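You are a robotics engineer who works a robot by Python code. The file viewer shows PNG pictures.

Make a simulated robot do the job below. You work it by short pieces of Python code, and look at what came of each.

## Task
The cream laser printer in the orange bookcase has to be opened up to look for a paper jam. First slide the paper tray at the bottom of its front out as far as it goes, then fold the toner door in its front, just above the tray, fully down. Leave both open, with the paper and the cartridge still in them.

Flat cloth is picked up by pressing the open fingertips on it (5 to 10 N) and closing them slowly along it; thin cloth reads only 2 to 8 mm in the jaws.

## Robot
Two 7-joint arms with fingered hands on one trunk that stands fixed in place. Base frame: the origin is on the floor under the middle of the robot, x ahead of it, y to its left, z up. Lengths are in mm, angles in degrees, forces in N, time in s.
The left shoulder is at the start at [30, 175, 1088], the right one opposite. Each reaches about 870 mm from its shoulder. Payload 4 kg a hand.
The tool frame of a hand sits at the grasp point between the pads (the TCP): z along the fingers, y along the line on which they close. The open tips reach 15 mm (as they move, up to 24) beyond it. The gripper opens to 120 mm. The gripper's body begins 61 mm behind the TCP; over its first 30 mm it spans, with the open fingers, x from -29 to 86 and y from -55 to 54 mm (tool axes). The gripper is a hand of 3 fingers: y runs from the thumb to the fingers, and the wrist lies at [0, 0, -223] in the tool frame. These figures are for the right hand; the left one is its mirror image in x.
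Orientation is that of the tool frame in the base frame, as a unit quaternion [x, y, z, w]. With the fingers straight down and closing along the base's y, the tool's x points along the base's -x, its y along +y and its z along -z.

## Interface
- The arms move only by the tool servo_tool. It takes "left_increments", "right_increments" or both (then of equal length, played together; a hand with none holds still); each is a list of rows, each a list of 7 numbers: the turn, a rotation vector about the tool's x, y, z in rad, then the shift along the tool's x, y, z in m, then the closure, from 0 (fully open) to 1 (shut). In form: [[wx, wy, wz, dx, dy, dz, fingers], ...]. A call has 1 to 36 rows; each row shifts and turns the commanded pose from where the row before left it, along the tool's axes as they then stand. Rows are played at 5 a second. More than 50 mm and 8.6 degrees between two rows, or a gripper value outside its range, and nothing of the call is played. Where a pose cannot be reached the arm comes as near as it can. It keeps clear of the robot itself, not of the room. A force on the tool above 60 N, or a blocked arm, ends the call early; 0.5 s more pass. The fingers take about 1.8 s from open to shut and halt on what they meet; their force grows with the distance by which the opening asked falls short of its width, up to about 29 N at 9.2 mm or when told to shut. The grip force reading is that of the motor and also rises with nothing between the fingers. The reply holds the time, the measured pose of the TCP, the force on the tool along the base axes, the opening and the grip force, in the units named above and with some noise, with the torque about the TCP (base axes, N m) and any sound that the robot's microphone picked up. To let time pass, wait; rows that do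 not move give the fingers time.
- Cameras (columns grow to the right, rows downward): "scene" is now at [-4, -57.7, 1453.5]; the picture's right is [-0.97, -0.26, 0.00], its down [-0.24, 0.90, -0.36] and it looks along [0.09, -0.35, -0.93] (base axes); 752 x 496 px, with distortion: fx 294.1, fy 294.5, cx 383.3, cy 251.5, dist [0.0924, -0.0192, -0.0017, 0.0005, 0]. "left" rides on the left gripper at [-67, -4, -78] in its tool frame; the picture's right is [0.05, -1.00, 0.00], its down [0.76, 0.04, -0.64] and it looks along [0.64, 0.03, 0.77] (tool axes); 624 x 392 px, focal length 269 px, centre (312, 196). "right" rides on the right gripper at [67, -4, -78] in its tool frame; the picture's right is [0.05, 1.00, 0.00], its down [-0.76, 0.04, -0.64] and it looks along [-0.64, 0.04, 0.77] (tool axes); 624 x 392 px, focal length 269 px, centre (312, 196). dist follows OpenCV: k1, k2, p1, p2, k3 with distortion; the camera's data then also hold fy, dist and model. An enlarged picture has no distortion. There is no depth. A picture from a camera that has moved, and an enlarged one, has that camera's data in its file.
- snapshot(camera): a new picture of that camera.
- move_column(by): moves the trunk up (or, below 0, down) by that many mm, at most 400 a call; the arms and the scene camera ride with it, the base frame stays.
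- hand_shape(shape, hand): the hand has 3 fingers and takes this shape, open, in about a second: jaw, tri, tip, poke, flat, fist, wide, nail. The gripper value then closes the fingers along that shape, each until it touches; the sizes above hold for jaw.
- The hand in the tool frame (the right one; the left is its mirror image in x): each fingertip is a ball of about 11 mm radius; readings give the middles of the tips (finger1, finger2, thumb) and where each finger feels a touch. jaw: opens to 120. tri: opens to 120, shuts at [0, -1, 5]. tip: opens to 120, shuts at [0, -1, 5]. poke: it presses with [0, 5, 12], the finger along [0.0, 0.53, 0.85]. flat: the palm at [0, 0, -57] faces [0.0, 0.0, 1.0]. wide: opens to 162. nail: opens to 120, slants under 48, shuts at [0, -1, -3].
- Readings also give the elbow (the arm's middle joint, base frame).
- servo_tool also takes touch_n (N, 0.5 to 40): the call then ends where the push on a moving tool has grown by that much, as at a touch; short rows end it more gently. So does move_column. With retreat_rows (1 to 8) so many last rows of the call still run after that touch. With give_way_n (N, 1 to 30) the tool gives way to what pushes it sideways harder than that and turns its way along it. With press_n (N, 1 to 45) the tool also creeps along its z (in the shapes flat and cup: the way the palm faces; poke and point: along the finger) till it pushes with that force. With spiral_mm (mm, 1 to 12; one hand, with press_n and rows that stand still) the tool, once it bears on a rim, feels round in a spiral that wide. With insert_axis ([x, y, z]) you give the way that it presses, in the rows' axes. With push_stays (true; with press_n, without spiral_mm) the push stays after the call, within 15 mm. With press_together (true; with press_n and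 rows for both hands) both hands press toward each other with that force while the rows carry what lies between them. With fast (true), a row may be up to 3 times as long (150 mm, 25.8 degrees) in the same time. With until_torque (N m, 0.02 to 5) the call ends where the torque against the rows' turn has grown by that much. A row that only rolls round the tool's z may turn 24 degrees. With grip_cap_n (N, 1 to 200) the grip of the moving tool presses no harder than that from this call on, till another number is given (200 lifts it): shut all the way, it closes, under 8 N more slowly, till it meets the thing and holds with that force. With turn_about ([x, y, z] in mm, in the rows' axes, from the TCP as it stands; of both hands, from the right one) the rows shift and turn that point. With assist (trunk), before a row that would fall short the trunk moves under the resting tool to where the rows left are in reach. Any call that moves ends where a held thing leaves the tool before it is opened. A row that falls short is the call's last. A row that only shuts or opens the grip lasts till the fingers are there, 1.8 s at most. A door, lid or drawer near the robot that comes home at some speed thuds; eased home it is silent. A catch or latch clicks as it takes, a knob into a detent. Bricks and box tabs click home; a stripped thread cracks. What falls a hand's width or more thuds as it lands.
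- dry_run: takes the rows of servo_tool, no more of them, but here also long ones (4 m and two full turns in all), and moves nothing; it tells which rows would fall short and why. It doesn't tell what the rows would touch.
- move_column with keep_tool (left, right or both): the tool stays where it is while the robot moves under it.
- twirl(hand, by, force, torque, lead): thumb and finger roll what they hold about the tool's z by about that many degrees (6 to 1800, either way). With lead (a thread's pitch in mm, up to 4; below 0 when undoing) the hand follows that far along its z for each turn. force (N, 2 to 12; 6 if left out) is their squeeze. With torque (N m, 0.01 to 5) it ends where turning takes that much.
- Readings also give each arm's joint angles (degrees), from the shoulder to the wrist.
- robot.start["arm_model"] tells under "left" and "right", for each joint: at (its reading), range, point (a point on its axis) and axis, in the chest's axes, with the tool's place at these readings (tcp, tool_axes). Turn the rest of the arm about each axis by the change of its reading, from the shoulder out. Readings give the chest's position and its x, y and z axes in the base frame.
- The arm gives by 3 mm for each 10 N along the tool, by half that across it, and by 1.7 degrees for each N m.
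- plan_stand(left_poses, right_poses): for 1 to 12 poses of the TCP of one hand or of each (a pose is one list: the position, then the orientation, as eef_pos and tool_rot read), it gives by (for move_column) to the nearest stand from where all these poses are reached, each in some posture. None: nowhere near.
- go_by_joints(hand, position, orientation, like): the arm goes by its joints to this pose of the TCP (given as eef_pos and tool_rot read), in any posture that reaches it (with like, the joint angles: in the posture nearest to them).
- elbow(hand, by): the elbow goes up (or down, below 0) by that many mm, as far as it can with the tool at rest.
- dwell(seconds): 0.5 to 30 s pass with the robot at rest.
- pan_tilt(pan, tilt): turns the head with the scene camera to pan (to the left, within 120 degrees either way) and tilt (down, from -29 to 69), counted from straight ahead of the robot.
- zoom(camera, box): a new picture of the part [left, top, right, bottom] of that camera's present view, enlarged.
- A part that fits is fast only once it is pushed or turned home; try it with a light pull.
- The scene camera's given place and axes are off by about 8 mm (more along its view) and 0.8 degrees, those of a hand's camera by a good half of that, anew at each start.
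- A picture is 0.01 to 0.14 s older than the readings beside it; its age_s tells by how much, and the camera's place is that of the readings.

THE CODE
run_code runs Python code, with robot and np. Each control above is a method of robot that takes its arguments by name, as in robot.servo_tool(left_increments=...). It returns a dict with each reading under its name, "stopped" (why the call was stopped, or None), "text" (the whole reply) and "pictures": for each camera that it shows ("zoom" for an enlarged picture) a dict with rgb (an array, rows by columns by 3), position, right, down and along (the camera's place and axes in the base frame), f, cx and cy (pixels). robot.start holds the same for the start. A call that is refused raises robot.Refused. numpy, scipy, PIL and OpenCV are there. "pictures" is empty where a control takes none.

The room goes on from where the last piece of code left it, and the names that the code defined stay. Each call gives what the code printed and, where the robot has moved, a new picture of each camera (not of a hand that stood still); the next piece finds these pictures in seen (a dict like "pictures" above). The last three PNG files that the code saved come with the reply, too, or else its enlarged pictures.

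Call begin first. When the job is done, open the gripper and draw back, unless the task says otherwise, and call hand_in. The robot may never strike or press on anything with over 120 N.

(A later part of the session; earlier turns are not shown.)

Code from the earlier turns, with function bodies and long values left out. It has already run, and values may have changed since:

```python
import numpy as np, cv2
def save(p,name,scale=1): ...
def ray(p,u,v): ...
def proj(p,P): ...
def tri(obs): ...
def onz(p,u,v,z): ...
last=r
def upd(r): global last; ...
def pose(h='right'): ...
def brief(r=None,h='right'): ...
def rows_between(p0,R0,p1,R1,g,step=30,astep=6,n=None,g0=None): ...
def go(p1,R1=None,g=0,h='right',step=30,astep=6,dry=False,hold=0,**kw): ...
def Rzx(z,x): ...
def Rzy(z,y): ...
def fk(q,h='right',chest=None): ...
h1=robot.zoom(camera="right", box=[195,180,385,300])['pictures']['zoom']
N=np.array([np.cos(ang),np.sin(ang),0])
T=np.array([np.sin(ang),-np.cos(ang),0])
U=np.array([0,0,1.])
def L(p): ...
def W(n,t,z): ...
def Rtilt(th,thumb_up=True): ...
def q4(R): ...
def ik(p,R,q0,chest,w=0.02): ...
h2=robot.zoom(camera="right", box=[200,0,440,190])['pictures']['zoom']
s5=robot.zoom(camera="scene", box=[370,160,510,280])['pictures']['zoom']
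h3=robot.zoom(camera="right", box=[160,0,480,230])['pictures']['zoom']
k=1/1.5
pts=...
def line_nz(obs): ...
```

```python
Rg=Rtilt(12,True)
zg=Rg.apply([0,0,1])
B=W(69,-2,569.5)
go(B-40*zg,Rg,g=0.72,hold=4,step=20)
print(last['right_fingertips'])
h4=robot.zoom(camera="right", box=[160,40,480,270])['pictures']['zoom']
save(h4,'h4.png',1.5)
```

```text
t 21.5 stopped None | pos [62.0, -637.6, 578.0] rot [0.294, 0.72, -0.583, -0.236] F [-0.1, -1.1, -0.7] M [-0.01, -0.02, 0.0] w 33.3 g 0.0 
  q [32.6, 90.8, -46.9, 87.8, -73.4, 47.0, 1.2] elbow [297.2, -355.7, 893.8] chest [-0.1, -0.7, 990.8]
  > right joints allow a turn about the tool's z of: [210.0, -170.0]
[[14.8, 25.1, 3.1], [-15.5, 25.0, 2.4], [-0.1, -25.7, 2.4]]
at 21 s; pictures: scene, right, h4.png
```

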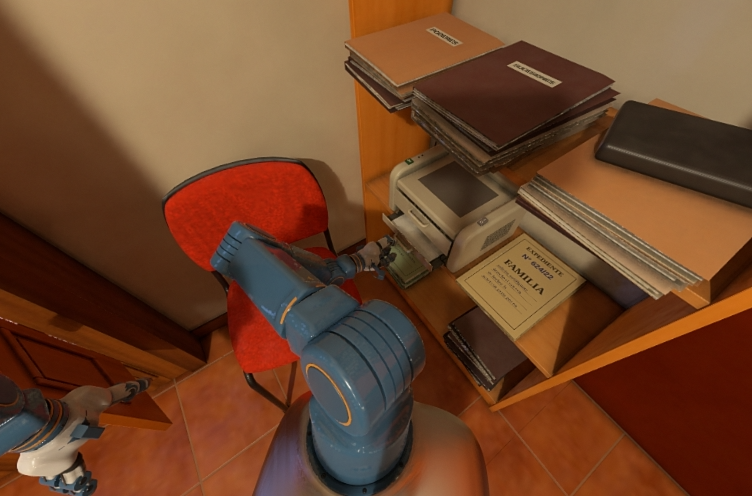

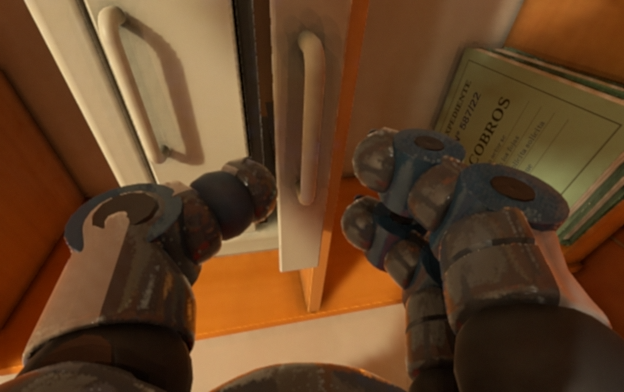

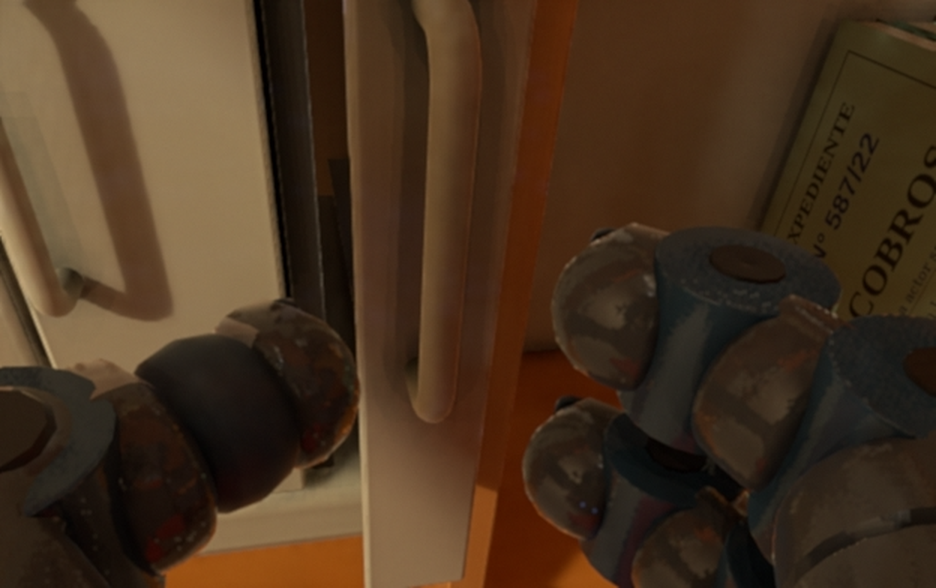

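```python
print('tray bar',line_nz([(h2,667*k,200*k),(h3,549*k,230*k),(h1,319,58),(h4,447*k,200*k)]))
print('tray top',line_nz([(h2,582*k,220*k),(h3,459*k,230*k),(h1,319,96),(h4,352*k,200*k)]))
B=W(68,-2,569.3)
go(B+5*zg,Rg,g=0.72,step=5,touch_n=3)
print(L(pose()[0]),last['right_fingertips'])
h5=robot.zoom(camera="right", box=[160,40,480,270])['pictures']['zoom']
save(h5,'h5.png',1.5)
```

```text
tray bar (array([ 70.3, 571.1]), array([-0.7, -0.2,  0.6,  0.4]))
tray top (array([ 49.2, 586. ]), array([-0.7, -0.2,  0.6,  0.4]))
t 23.8 stopped None | pos [29.2, -672.0, 569.3] rot [0.294, 0.719, -0.584, -0.236] F [1.0, 0.7, -0.6] M [0.02, -0.01, 0.03] w 33.3 g 0.2 
  q [38.5, 92.6, -49.6, 82.7, -75.6, 44.2, 0.9] elbow [272.1, -376.4, 878.2] chest [-0.2, -0.7, 990.8]
  > right joints allow a turn about the tool's z of: [210.0, -170.0]
[ 61.3  -1.5 569.3] [[15.2, 27.5, 4.8], [-14.7, 27.2, 5.0], [0.1, -27.7, 3.1]]
at 24 s; pictures: scene, right, h5.png
```

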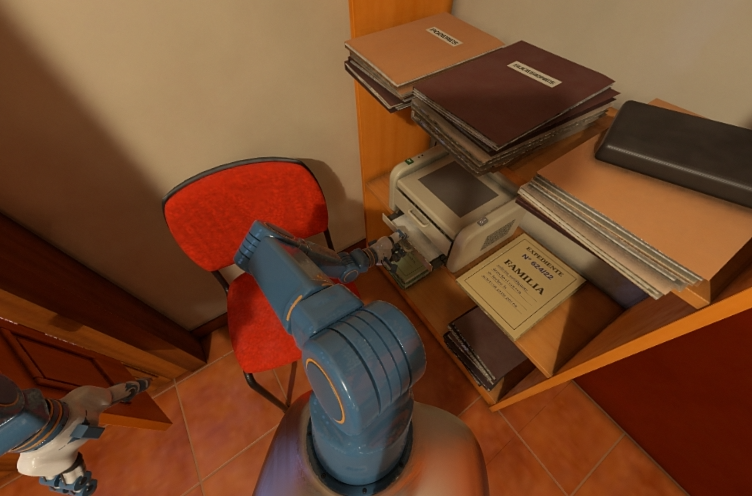

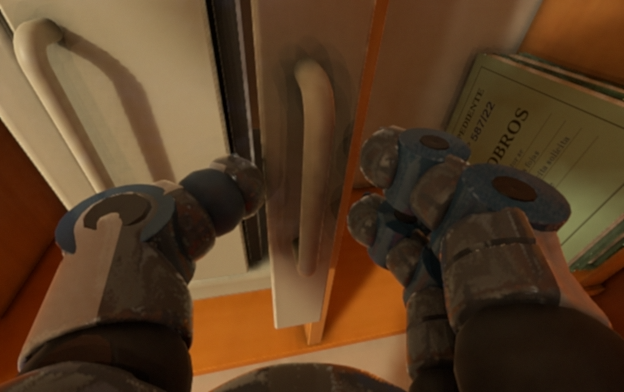

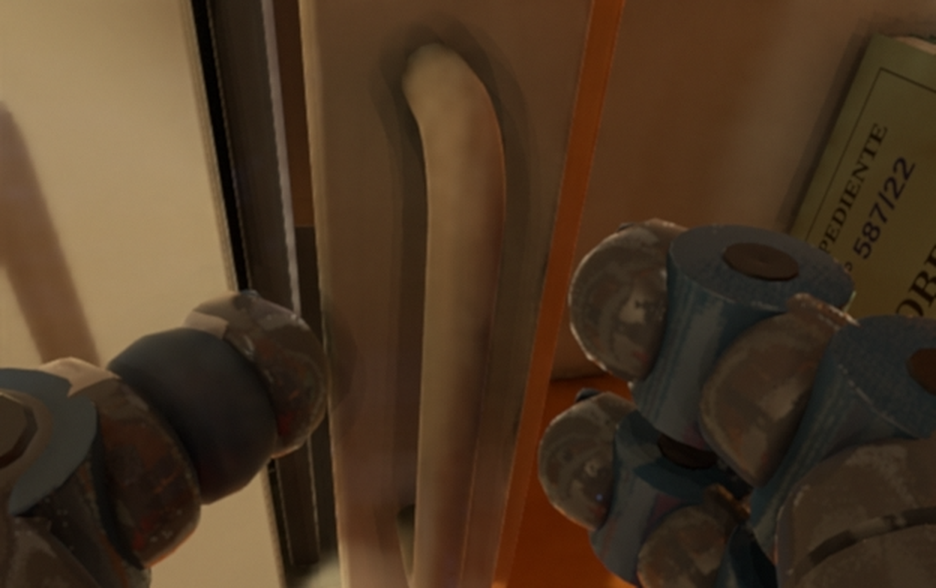

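```python
print('tray bar',line_nz([(h2,667*k,200*k),(h3,549*k,230*k),(h1,319,58),(h4,447*k,200*k),(h5,462*k,300*k)]))
print('tray bar',line_nz([(h2,667*k,200*k),(h3,549*k,230*k),(h4,447*k,200*k),(h5,462*k,300*k)]))
print('tray top',line_nz([(h2,582*k,220*k),(h3,459*k,230*k),(h1,319,96),(h4,352*k,200*k),(h5,314*k,200*k)]))
print('tray top',line_nz([(h2,582*k,220*k),(h3,459*k,230*k),(h4,352*k,200*k),(h5,314*k,200*k)]))
go(W(67,-2,570),Rg,g=0.72,step=5)
rows=[[0,0,0,0,0,0,g] for g in (0.78,0.84,0.9,0.96,1,1,1)]
brief(upd(robot.servo_tool(right_increments=rows)))
print(L(pose()[0]),last['right_fingertips'])
```

```text
tray bar (array([ 69.6, 570.4]), array([-0.6, -0. ,  0.5,  0.9, -0.7]))
tray bar (array([ 71.1, 571. ]), array([-0.2,  0.3,  0.7, -0.8]))
tray top (array([ 49.1, 585.9]), array([-0.7, -0.2,  0.5,  0.5, -0.1]))
tray top (array([ 50.5, 586.2]), array([-0.2,  0.2,  0.3, -0.4]))
t 24.6 stopped None | pos [32.6, -665.6, 568.0] rot [0.295, 0.718, -0.583, -0.242] F [0.0, 0.3, 0.6] M [-0.01, 0.03, 0.04] w 33.3 g 0.1 
  q [38.1, 92.5, -48.8, 82.5, -74.4, 45.5, -0.2] elbow [272.6, -376.5, 877.2] chest [-0.2, -0.6, 990.8]
  > right joints allow a turn about the tool's z of: [210.0, -170.0]
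t 28.0 stopped None | pos [32.8, -666.2, 570.0] rot [0.295, 0.718, -0.583, -0.242] F [-1.1, -1.0, 1.6] M [0.01, 0.01, 0.0] w 14.1 g 29.0 
  q [38.1, 92.4, -48.9, 82.7, -74.5, 45.4, -0.2] elbow [273.9, -371.9, 878.8] chest [-0.2, -0.6, 990.9]
  > right_touch: [[15.2, 3.9, -1.3], [-14.6, 4.0, -1.6], [0.0, -4.1, -1.9]]
  > right joints allow a turn about the tool's z of: [210.0, -170.0]
[ 67.9  -3.  570. ] [[15.7, 11.3, 2.2], [-14.6, 11.2, 1.7], [-0.2, -12.9, -1.5]]
at 28 s; pictures: scene, right
```

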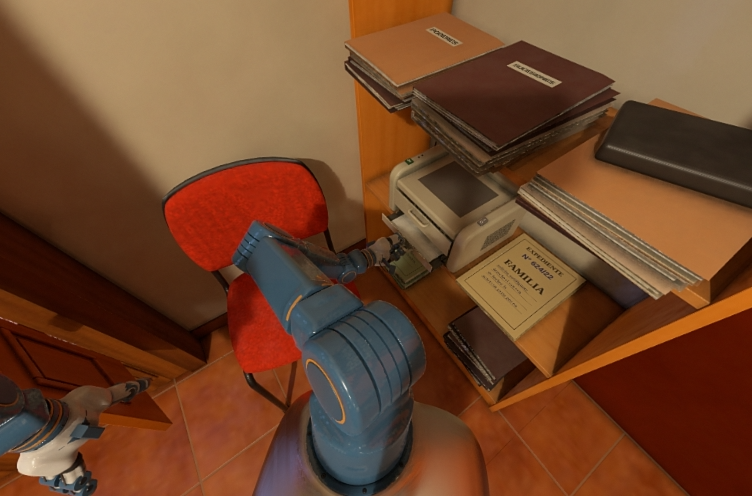

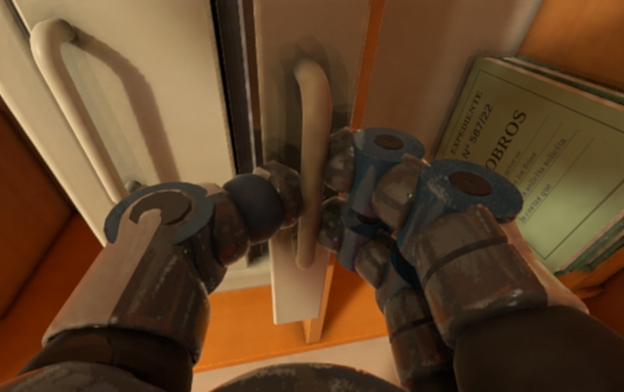

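```python
def FL(r=None):
    f=np.array((r or last)['right_force']);return np.array([f@N,f@T,f[2]])
def shift(dn,dt,dz,g,step=5,hold=0,**kw):
    p0,R0=pose();d=dn*N+dt*T+dz*U
    rows=rows_between(p0,R0,p0+d,R0,g,step)+[[0,0,0,0,0,0,g]]*hold
    r=upd(robot.servo_tool(right_increments=rows,**kw))
    print('L',L(pose()[0]),'F',FL(),'M',r['right_moment'],'w',r['right_gripper_width'],'g',r['right_grasp_force'],'stopped',r['stopped'],'touch',r.get('right_touch'))
    known=('time','left_','right_','trunk travel','chest ','head pan','right joints')
    for l in r['text'].split('\n'):
        if not l.startswith(known): print('  >',l)
    return r
for i in range(2):
    r=shift(25,0,0,1,touch_n=12)
    if r['stopped']: break
s6=robot.zoom(camera="scene", box=[340,160,510,290])['pictures']['zoom']
```

```text
L [ 92.6  -1.7 569.2] F [-1.6  0.4  0.3] M [0.05, -0.02, 0.03] w 14.0 g 29.3 stopped None touch [[15.3, 3.8, -0.9], [-15.4, 4.2, -1.2], [0.6, -5.0, -1.1]]
L [118.2  -2.9 570.6] F [-2.2  0.3  1. ] M [0.01, 0.0, 0.0] w 13.6 g 28.6 stopped None touch [[14.6, 4.0, -1.6], [-15.4, 3.5, -1.4], [-0.2, -3.8, -2.5]]
at 31 s; pictures: scene, right, 045_zoom.png
```

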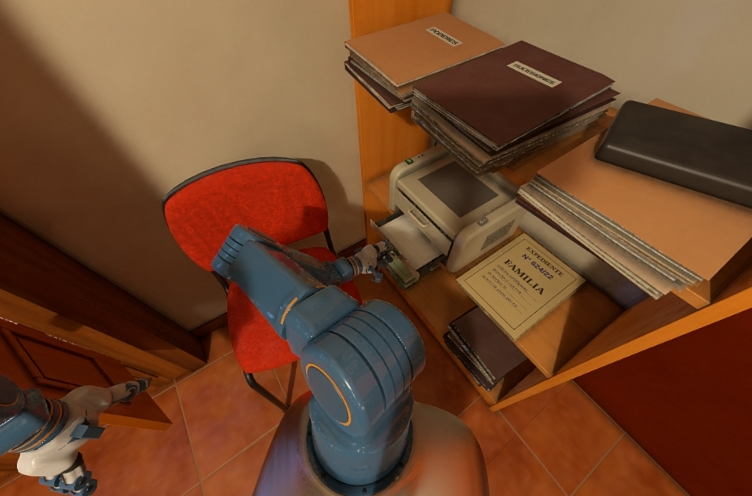

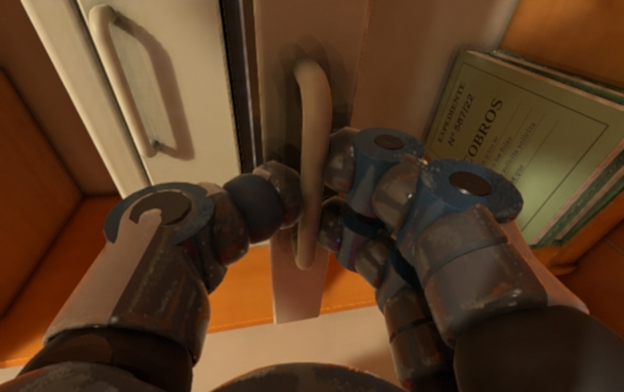

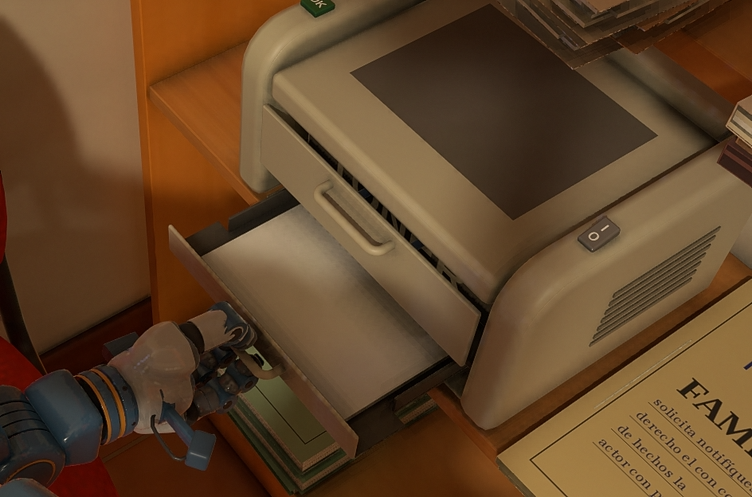

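```python
for i in range(4):
    r=shift(20,0,0,1,step=3,touch_n=6)
    if r['stopped'] or FL()[0]<-7: break
s7=robot.zoom(camera="scene", box=[340,160,510,290])['pictures']['zoom']
```

```text
L [137.7  -2.4 570.4] F [-1.7  1.   1.5] M [0.05, -0.04, 0.02] w 13.6 g 29.4 stopped None touch [[15.5, 4.6, -1.3], [-15.1, 4.7, -1.0], [-0.4, -4.0, -1.9]]
L [158.9  -1.8 569.5] F [-1.8  1.9  1.7] M [0.0, 0.0, 0.02] w 13.6 g 28.4 stopped None touch [[14.6, 4.6, -1.0], [-15.3, 4.4, -0.8], [0.1, -3.9, -1.8]]
L [178.1  -1.5 570.2] F [-2.8  2.3  1.7] M [-0.02, -0.01, 0.0] w 13.4 g 29.4 stopped None touch [[15.9, 3.3, -0.3], [-14.9, 4.0, -1.8], [0.0, -4.2, -2.5]]
L [197.9  -1.4 569.7] F [-2.1  1.3  0.5] M [0.01, -0.01, 0.03] w 13.4 g 28.9 stopped None touch [[14.9, 3.7, -1.5], [-14.7, 3.9, -1.9], [-0.3, -4.2, -2.5]]
at 38 s; pictures: scene, right, 051_zoom.png
```

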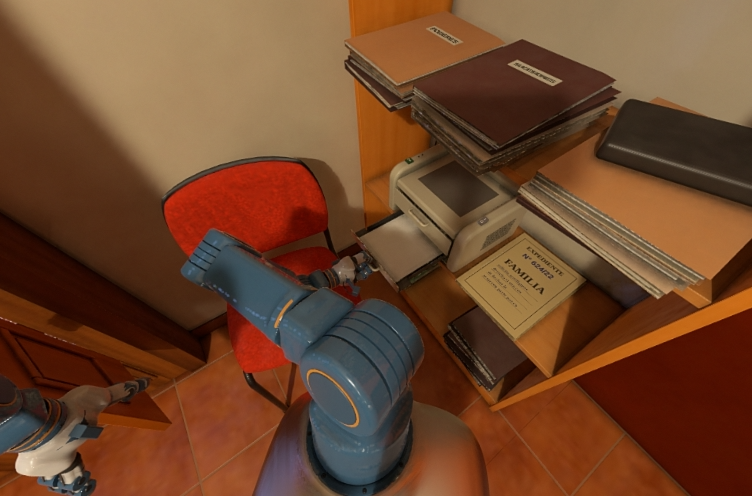

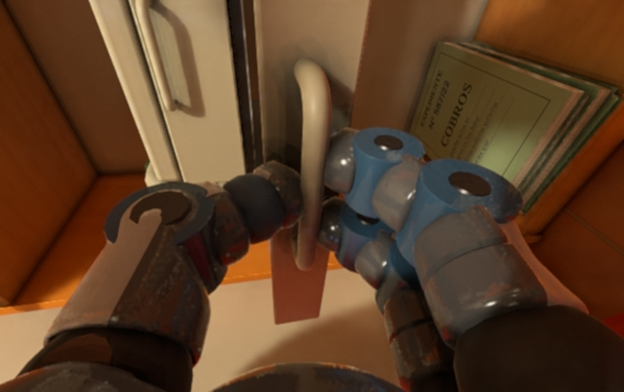

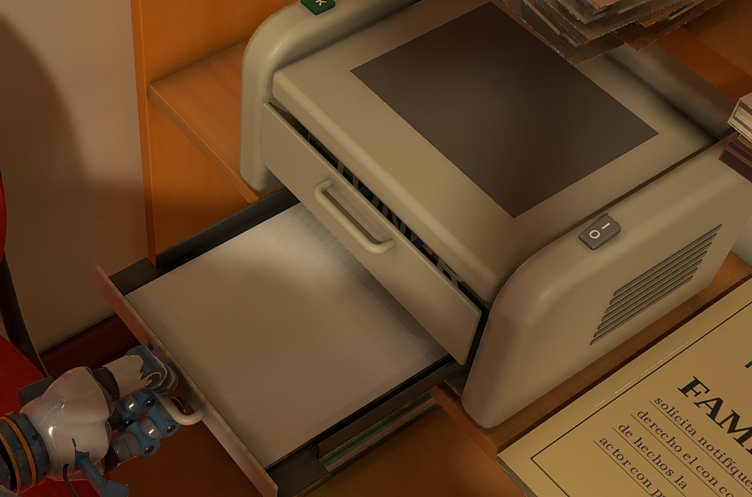

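```python
for i in range(3):
    r=shift(10,0,0,1,step=2,touch_n=5)
    if r['stopped'] or FL()[0]<-6 or FL()[2]<-3: break
s8=robot.zoom(camera="scene", box=[330,160,510,310])['pictures']['zoom']
```

```text
L [209.   -1.7 569.7] F [-1.7  2.2  1.7] M [0.01, 0.01, -0.01] w 13.7 g 28.6 stopped None touch [[14.8, 4.2, -1.0], [-15.7, 4.6, -1.1], [0.1, -4.4, -2.3]]
L [218.9  -2.  570.5] F [-1.8  2.5  1. ] M [0.0, -0.05, 0.01] w 13.7 g 29.2 stopped None touch [[14.8, 3.8, -1.1], [-15.2, 5.0, -0.6], [-0.1, -4.0, -2.4]]
L [227.4  -2.7 568.7] F [-2.3  2.5  1.5] M [-0.01, 0.01, 0.01] w 13.7 g 29.0 stopped None touch [[15.6, 4.2, -0.5], [-15.2, 4.1, -1.2], [0.1, -3.9, -1.6]]
at 42 s; pictures: scene, right, 056_zoom.png
```

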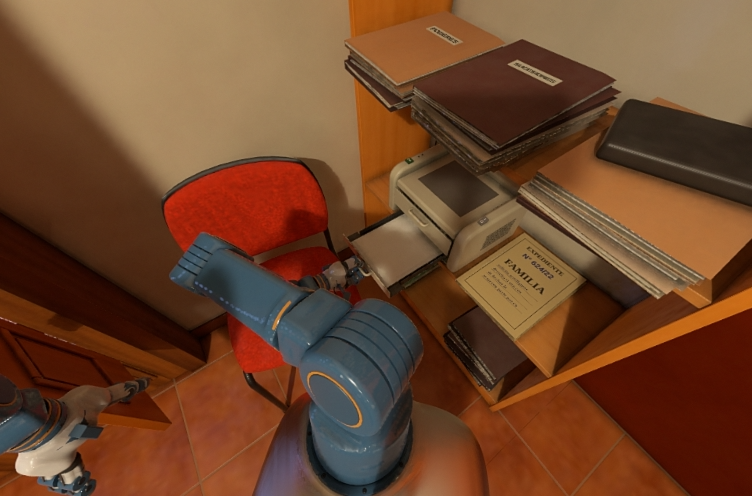

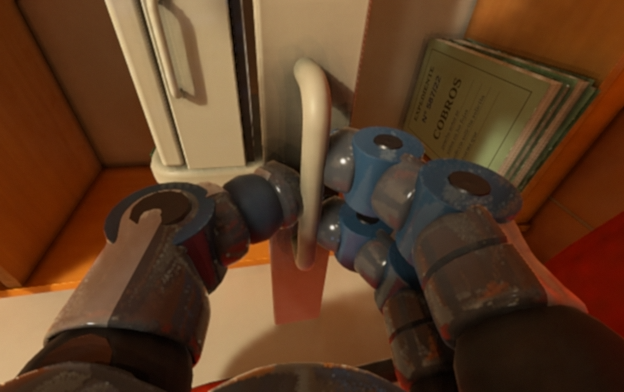

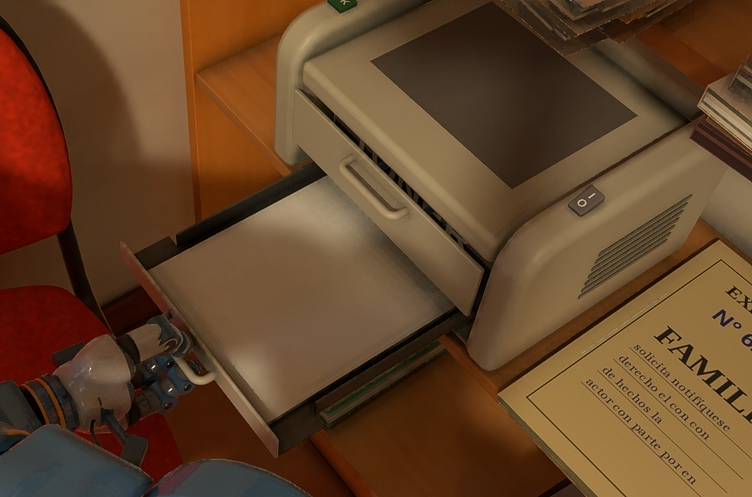

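```python
for i in range(3):
    r=shift(10,0.3,0,1,step=2,touch_n=5)
    if r['stopped'] or FL()[0]<-6 or FL()[2]<-3: break
s8=robot.zoom(camera="scene", box=[330,160,510,310])['pictures']['zoom']
```

```text
L [239.   -1.5 569.1] F [-3.   2.8 -0.8] M [0.01, 0.0, 0.02] w 13.6 g 29.2 stopped None touch [[14.2, 3.8, -1.1], [-14.6, 4.0, -1.5], [-0.6, -3.8, -2.7]]
L [247.9  -1.4 568.9] F [-1.9  4.  -0.8] M [0.01, -0.04, 0.03] w 13.6 g 29.5 stopped None touch [[14.9, 4.2, -0.4], [-15.5, 3.0, -1.0], [0.6, -3.7, -1.6]]
L [259.2  -2.4 570.2] F [-2.4  2.9  0.7] M [0.01, 0.01, 0.0] w 13.6 g 29.0 stopped None touch [[15.3, 3.6, -1.7], [-15.2, 4.3, -2.0], [0.3, -4.1, -2.1]]
at 47 s; pictures: scene, right, 061_zoom.png
```

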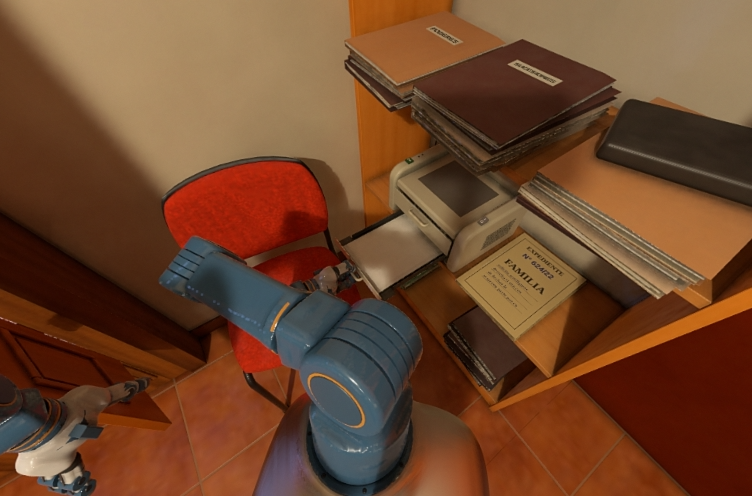

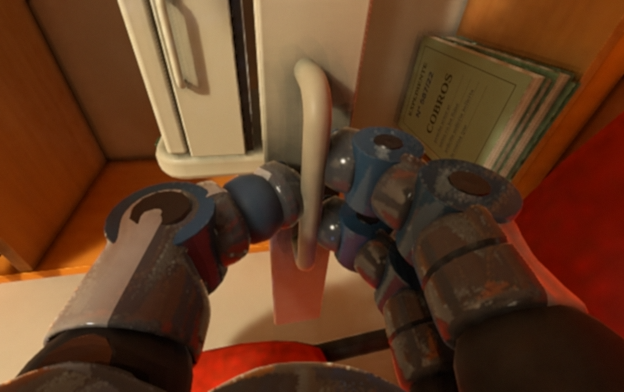

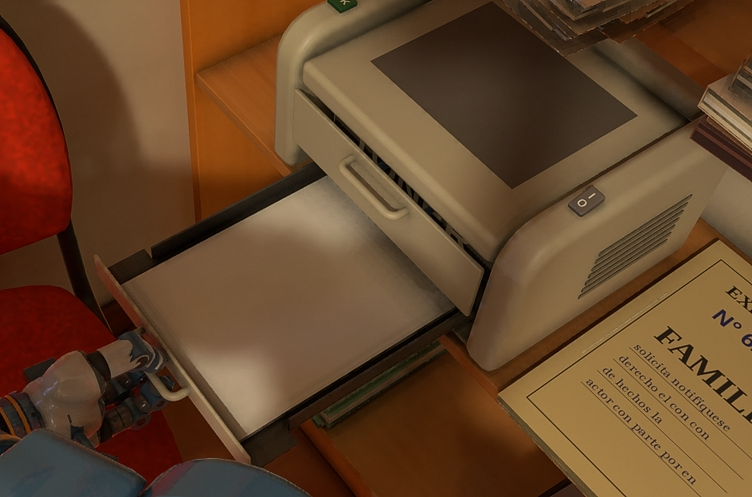

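```python
for i in range(2):
    r=shift(10,0.5,0,1,step=2,touch_n=5)
    if r['stopped'] or FL()[0]<-6 or FL()[2]<-3: break
s8=robot.zoom(camera="scene", box=[330,160,510,310])['pictures']['zoom']
```

```text
L [267.2  -1.9 570.4] F [-4.6  1.   0.2] M [-0.03, 0.01, 0.02] w 13.7 g 28.9 stopped None touch [[15.7, 4.3, -0.7], [-15.0, 3.9, -0.9], [0.3, -3.5, -2.2]]
L [267.   -1.8 570.5] F [-3.3  0.5 -0.8] M [0.0, 0.02, 0.0] w 13.8 g 29.6 stopped stopped in row 4 (right hand): the force on the tool changed by as much as was asked; the commanded pose now lies on the row's line, as far along as the tool got touch [[14.5, 3.4, -0.5], [-14.9, 3.8, -2.0], [0.1, -4.2, -2.5]]
  > stopped in row 4 (right hand): the force on the tool changed by as much as was asked; the commanded pose now lies on the row's line, as far along as the tool got
at 50 s; pictures: scene, right, 065_zoom.png
```

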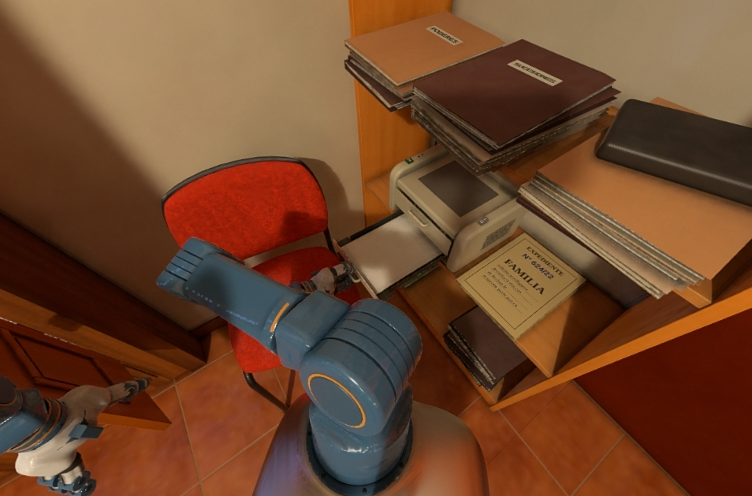

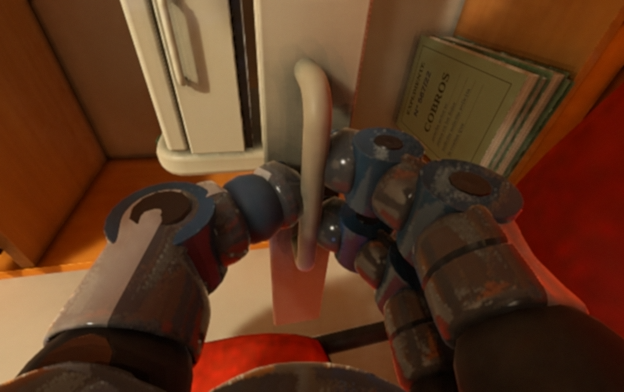

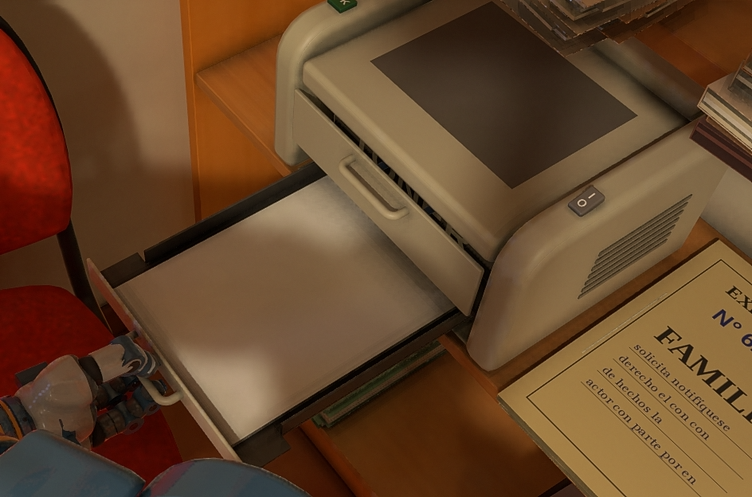

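```python
r=shift(3,0,0,1,step=1,hold=3,touch_n=11)
if not r['stopped']: r=shift(2,0,0,1,step=1,hold=3,touch_n=7)
s9=robot.zoom(camera="scene", box=[330,160,510,310])['pictures']['zoom']
```

```text
L [267.5  -1.9 570.5] F [-8.8  0.8  0.2] M [0.02, 0.04, -0.01] w 13.8 g 28.6 stopped None touch [[15.4, 4.3, -1.0], [-15.6, 4.4, -1.3], [-0.3, -3.7, -0.9]]
L [266.8  -1.6 569.9] F [-10.3   2.4   0. ] M [-0.05, 0.02, -0.03] w 13.5 g 28.6 stopped None touch [[14.7, 4.4, -1.0], [-15.1, 4.4, -1.0], [-0.1, -4.1, -1.2]]
at 53 s; pictures: scene, 069_zoom.png
```

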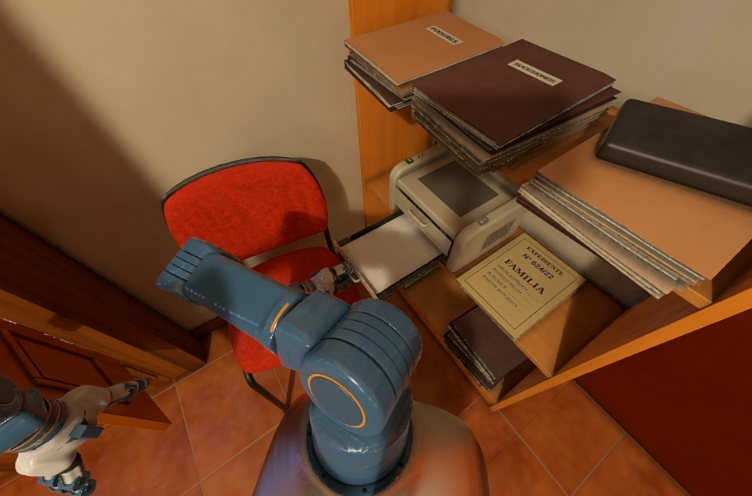

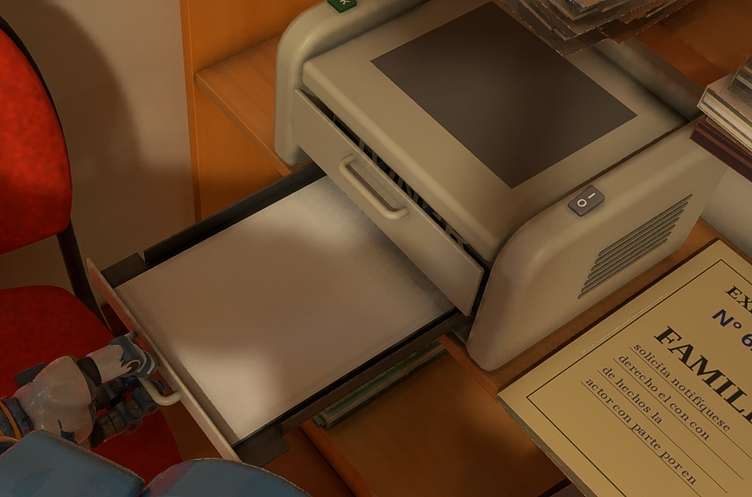

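```python
r=shift(-1.5,0,0,1,step=1,hold=1)
rows=[[0,0,0,0,0,0,g] for g in (0.93,0.88,0.83,0.78,0.75,0.75,0.75)]
brief(upd(robot.servo_tool(right_increments=rows)))
print(last['right_fingertips'])
r=shift(40,0,3,0.75,step=5,touch_n=4)
hA=robot.snapshot(camera='right')['pictures']['right']
r=shift(0,0,120,0.75,step=20)
s10=robot.zoom(camera="scene", box=[330,160,510,310])['pictures']['zoom']
save(hA,'hA.png');save(s10,'s10.png')
```

```text
L [266.6  -1.5 569.8] F [-8.8  1.2  0.3] M [-0.01, 0.03, 0.04] w 13.5 g 28.9 stopped None touch [[14.9, 3.7, -0.6], [-14.3, 4.1, -1.3], [-0.3, -4.3, -1.4]]
t 56.8 stopped None | pos [172.2, -525.7, 569.8] rot [0.294, 0.718, -0.583, -0.242] F [0.7, 0.1, 0.8] M [0.0, -0.02, 0.0] w 30.1 g 0.0 
  q [20.1, 90.3, -34.2, 86.5, -61.3, 63.0, -4.3] elbow [334.2, -290.1, 914.2] chest [0.1, -0.5, 988.5]
  > right joints allow a turn about the tool's z of: [210.0, -170.0]
[[15.0, 24.8, 3.7], [-14.8, 25.3, 4.9], [0.5, -26.6, 3.5]]
L [310.7  -1.  571.7] F [-0.4  0.6  0. ] M [0.01, 0.0, -0.02] w 30.1 g 0.1 stopped None touch None
L [310.2  -2.3 694.3] F [-0.7  0.6  0.1] M [0.02, 0.0, 0.01] w 30.1 g 0.1 stopped None touch None
at 61 s; pictures: scene, right, hA.png, s10.png
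```

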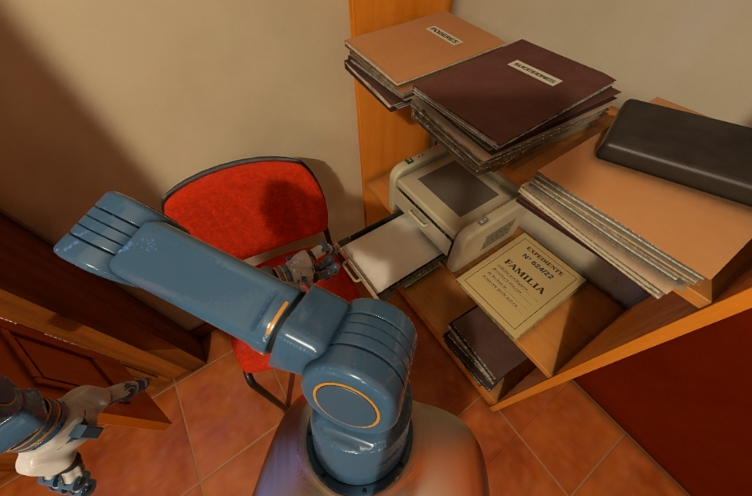

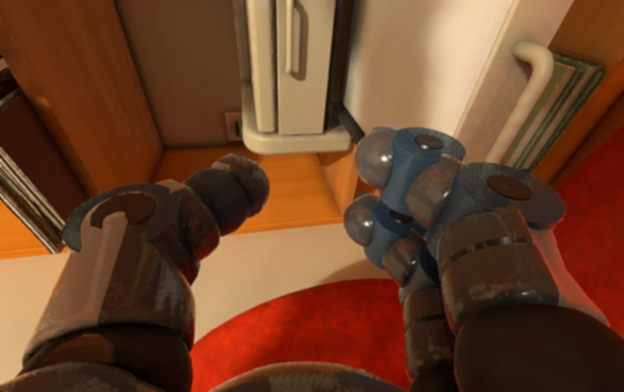

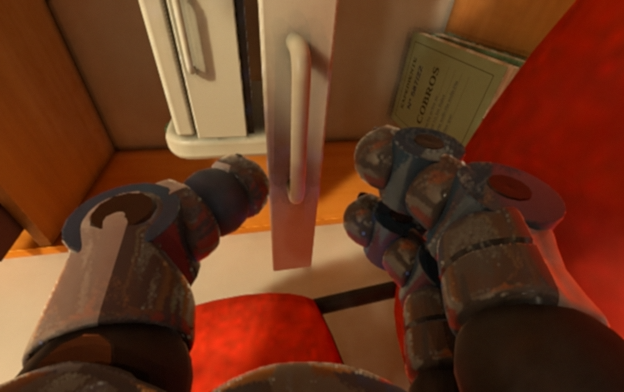

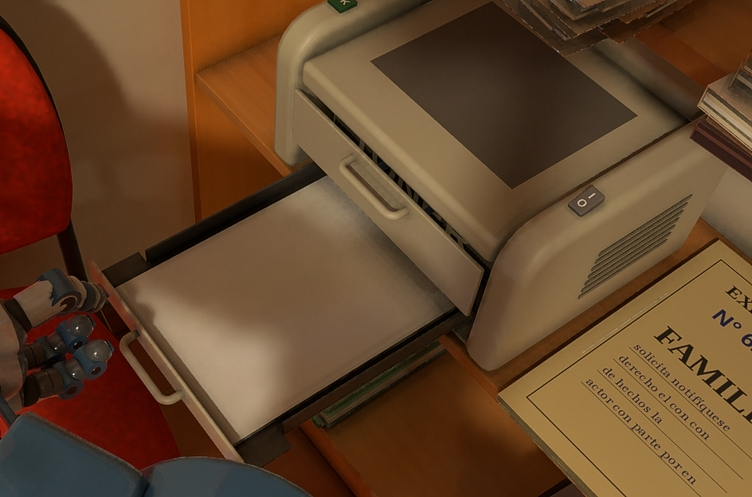

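```python
Rd=Rtilt(10,True); zd=Rd.apply([0,0,1])
Bd=W(18.5,-2,663)
go(W(130,-2,690),Rd,g=0.75,step=20)
d1=robot.snapshot(camera='right')['pictures']['right']
go(Bd-40*zd,Rd,g=0.75,step=10,hold=2)
print(L(pose()[0]))
d2=robot.snapshot(camera='right')['pictures']['right']
save(d1,'d1.png',1.5);save(d2,'d2.png',1.5)
```

```text
t 63.0 stopped None | pos [77.6, -622.9, 689.5] rot [0.291, 0.709, -0.596, -0.241] F [0.8, 0.1, -0.4] M [-0.01, 0.0, 0.0] w 30.1 g 0.1 
  q [22.8, 74.6, -49.0, 107.2, -79.9, 48.6, 3.1] elbow [319.9, -340.0, 997.7] chest [-0.0, 0.8, 985.8]
  > right joints allow a turn about the tool's z of: [250.0, -170.0]
t 65.1 stopped None | pos [27.9, -674.9, 670.0] rot [0.287, 0.708, -0.597, -0.244] F [0.3, -0.9, 0.7] M [-0.01, -0.03, 0.01] w 30.1 g 0.1 
  q [32.1, 78.6, -52.5, 100.2, -85.5, 43.9, 5.3] elbow [294.2, -381.3, 958.8] chest [-0.0, 0.8, 985.8]
  > right joints allow a turn about the tool's z of: [170.0, -170.0]
[ 58.3  -0.4 670. ]
at 65 s; pictures: scene, right, d1.png, d2.png
```

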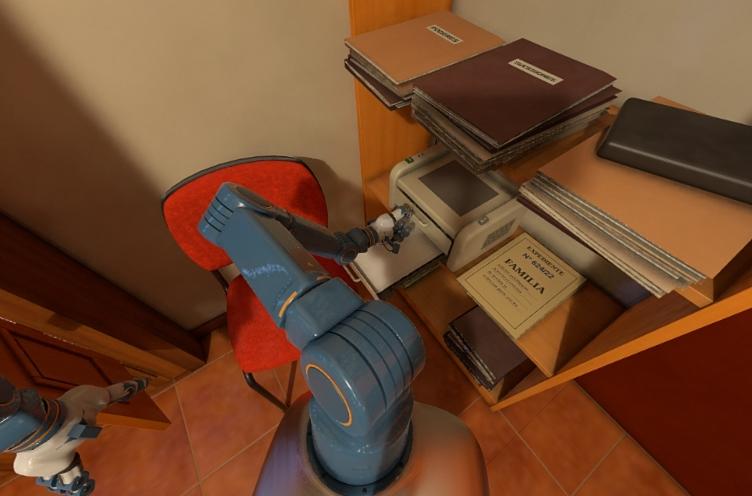

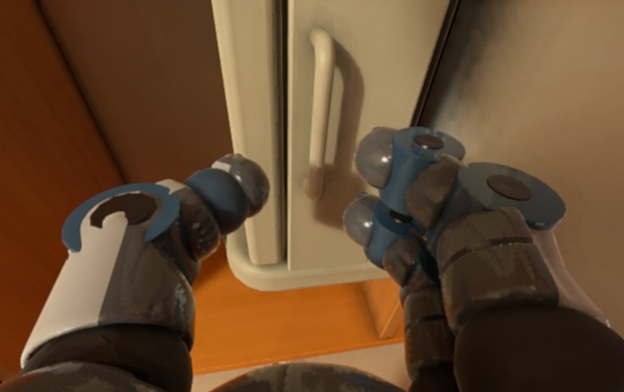

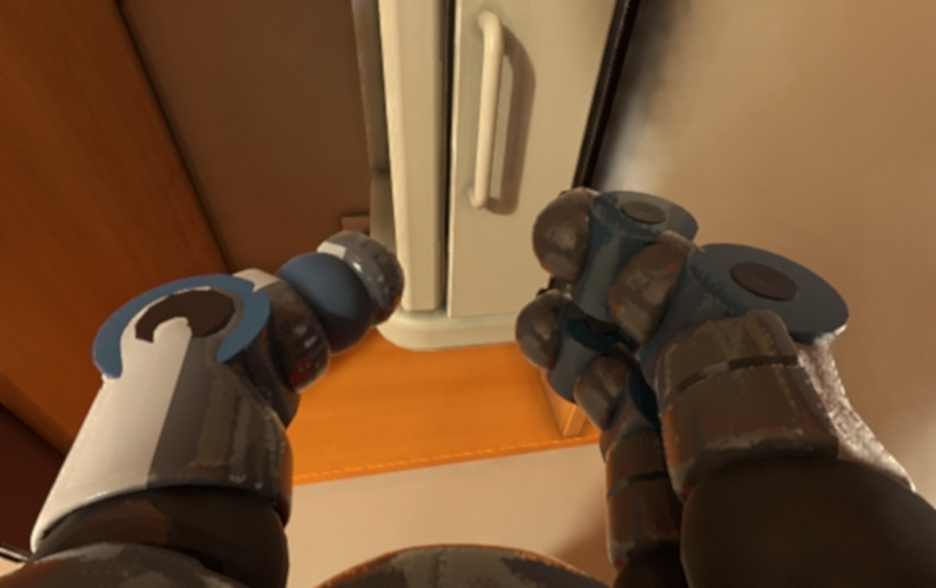

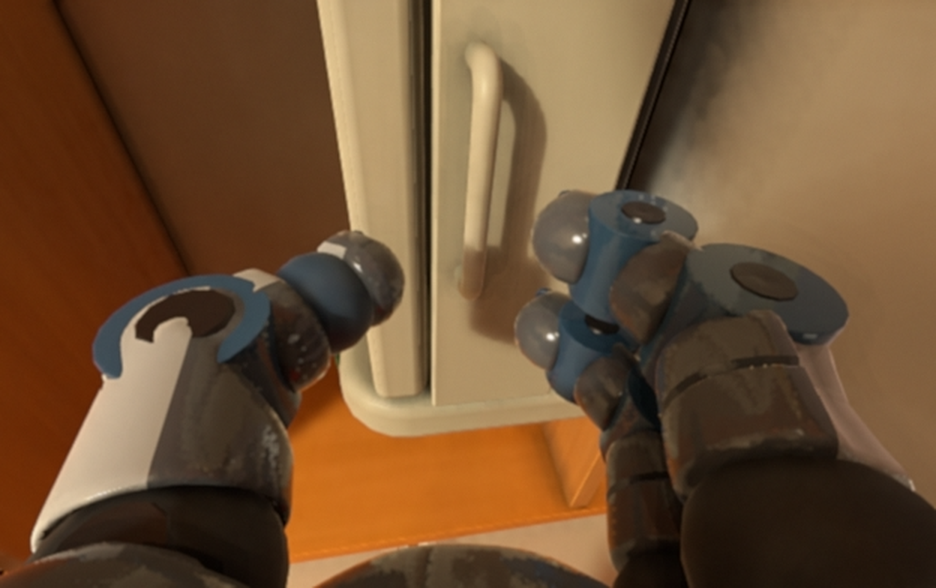

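```python
db,e=line_nz([(h2,317*k,160*k),(h3,143*k,190*k),(h1,309,214),(d1,488*k,110*k),(d2,481*k,170*k)]);print('door bar',db,e)
print('door top',line_nz([(h2,265*k,170*k),(h3,108*k,230*k),(h1,309,250),(d1,451*k,150*k),(d2,432*k,200*k)]))
print('door bot',line_nz([(h2,466*k,170*k),(h3,346*k,230*k),(h1,309,167),(d1,593*k,100*k),(d2,643*k,100*k)]))
go(W(db[0]-2,-2,db[1]),Rd,g=0.75,step=4,touch_n=3)
print(L(pose()[0]),last['right_fingertips'])
```

```text
door bar [ 16.4 661. ] [ 0.4  1.   0.5 -1.3 -0.5]
door top (array([ -4.6, 673.5]), array([-0.3,  0.4,  0.2, -0.4,  0.2]))
door bot (array([ -3.1, 602. ]), array([ 0.9,  1. ,  1.3, -2. , -1.1]))
t 67.9 stopped None | pos [-4.4, -704.1, 661.5] rot [0.29, 0.711, -0.593, -0.243] F [0.8, 0.1, 0.1] M [0.02, -0.02, -0.02] w 30.1 g 0.1 
  q [37.9, 80.1, -54.4, 95.5, -88.7, 40.6, 6.1] elbow [274.7, -402.8, 943.2] chest [-0.1, 0.8, 985.8]
  > right joints allow a turn about the tool's z of: [250.0, -170.0]
[ 14.8  -3.  661.5] [[15.0, 25.7, 4.9], [-14.8, 25.3, 4.9], [0.5, -26.6, 3.5]]
at 68 s; pictures: scene, right
```

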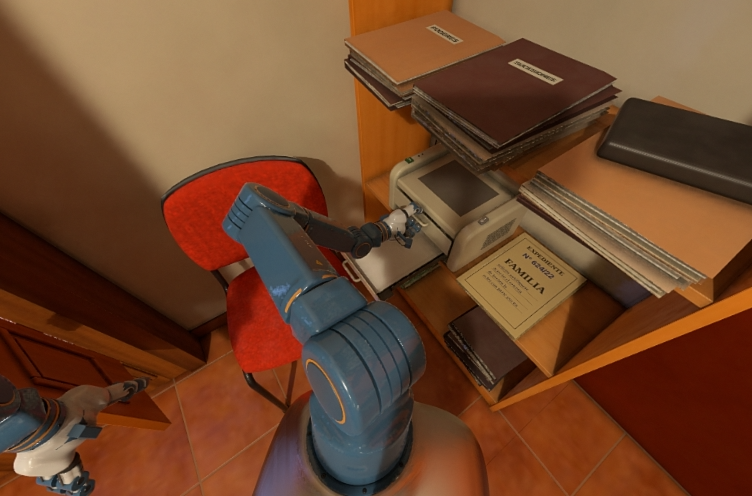

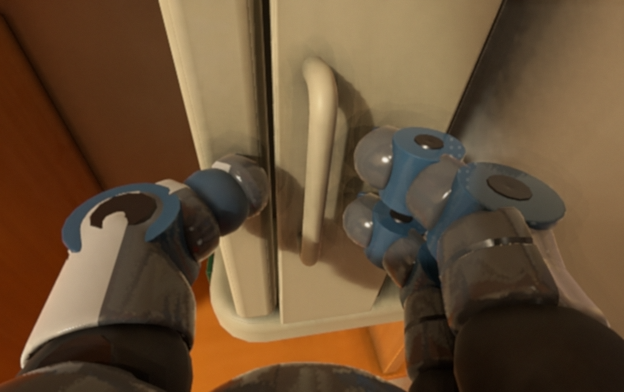

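```python
r=shift(0,0,-1.5,0.75,step=2)
rows=[[0,0,0,0,0,0,g] for g in (0.8,0.85,0.9,0.96,1,1,1)]
brief(upd(robot.servo_tool(right_increments=rows,grip_cap_n=16)))
print(L(pose()[0]),FL(),last['right_fingertips'])
```

```text
L [ 14.9  -3.1 661.7] F [ 0.9  0.1 -0.5] M [-0.03, 0.01, 0.0] w 30.1 g 0.0 stopped None touch None
t 71.9 stopped None | pos [-4.1, -703.9, 661.7] rot [0.289, 0.711, -0.593, -0.243] F [-0.5, 0.1, 0.9] M [0.03, 0.01, 0.01] w 12.2 g 15.7 
  q [37.9, 80.2, -54.3, 95.3, -88.6, 40.6, 6.0] elbow [274.0, -399.4, 945.1] chest [-0.1, 0.8, 985.8]
  > right_touch: [[14.7, 4.9, 1.1], [-14.7, 4.4, 0.8], [-0.7, -3.2, 0.1]]
  > right joints allow a turn about the tool's z of: [250.0, -170.0]
[ 15.2  -3.  661.7] [-0.3 -0.4  0.9] [[14.4, 13.7, 2.0], [-15.0, 13.1, 2.8], [-0.1, -11.9, 0.1]]
at 72 s; pictures: scene, right
```

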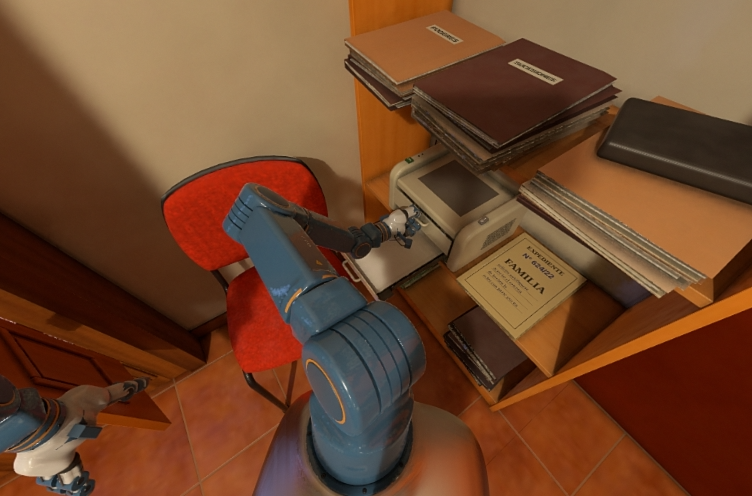

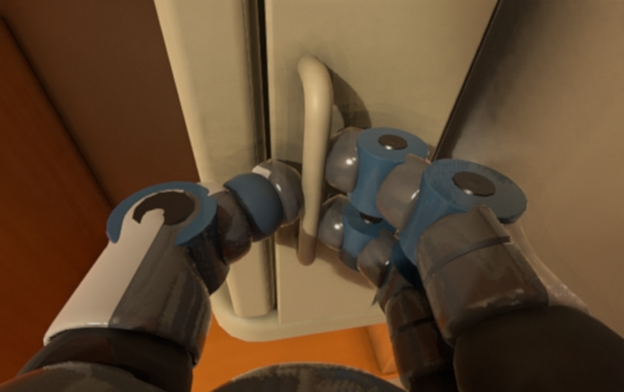

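```python
Hh=np.array([-6.,602.5])
c=L(pose()[0]);v=c[[0,2]]-Hh;rad=np.linalg.norm(v);a0=np.arctan2(v[0],v[1]);acur=a0
print(rad,np.degrees(a0))
def arcstep(dd=5,tn=8):
    global acur
    er=np.array([np.sin(acur),np.cos(acur)]);f=FL()[[0,2]];fr=f@er
    corr=np.clip(0.25*fr,-1.5,1.5) if abs(fr)>2 else 0
    a1=acur+np.radians(dd)
    d=rad*(np.array([np.sin(a1),np.cos(a1)])-er)+corr*er
    r=shift(d[0],0,d[1],1,step=2,touch_n=tn)
    if not r['stopped']: acur=a1
    f=FL()[[0,2]];er=np.array([np.sin(acur),np.cos(acur)]);et=np.array([er[1],-er[0]])
    print('   ang',round(np.degrees(acur-a0),1),'Fr',round(f@er,1),'Ft',round(f@et,1))
    return r
for i in range(3):
    r=arcstep()
    if r['stopped'] or np.linalg.norm(FL())>12: break
s11=robot.zoom(camera="scene", box=[370,170,490,270])['pictures']['zoom']
```

```text
62.86842331975275 19.66961304877007
L [ 19.7  -2.8 659.9] F [ 0.2 -0.2  3.3] M [0.01, 0.01, -0.03] w 12.1 g 15.2 stopped None touch [[15.0, 3.4, 0.8], [-15.3, 4.4, -0.4], [0.2, -3.7, -0.1]]
   ang 5.0 Fr 3.1 Ft -1.2
L [ 25.1  -3.4 658.2] F [0.1 0.1 2.4] M [-0.01, 0.03, 0.0] w 12.5 g 16.2 stopped None touch [[15.5, 4.8, 0.8], [-15.1, 5.6, 0.9], [-0.6, -3.5, 2.0]]
   ang 10.0 Fr 2.1 Ft -1.1
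L [ 30.3  -3.  655. ] F [-0.4  0.2  3.5] M [-0.02, 0.06, -0.02] w 12.6 g 15.9 stopped None touch [[15.0, 4.9, 1.0], [-15.6, 5.2, 1.5], [1.0, -5.2, 3.5]]
   ang 15.0 Fr 2.7 Ft -2.3
at 75 s; pictures: scene, right, 091_zoom.png
```

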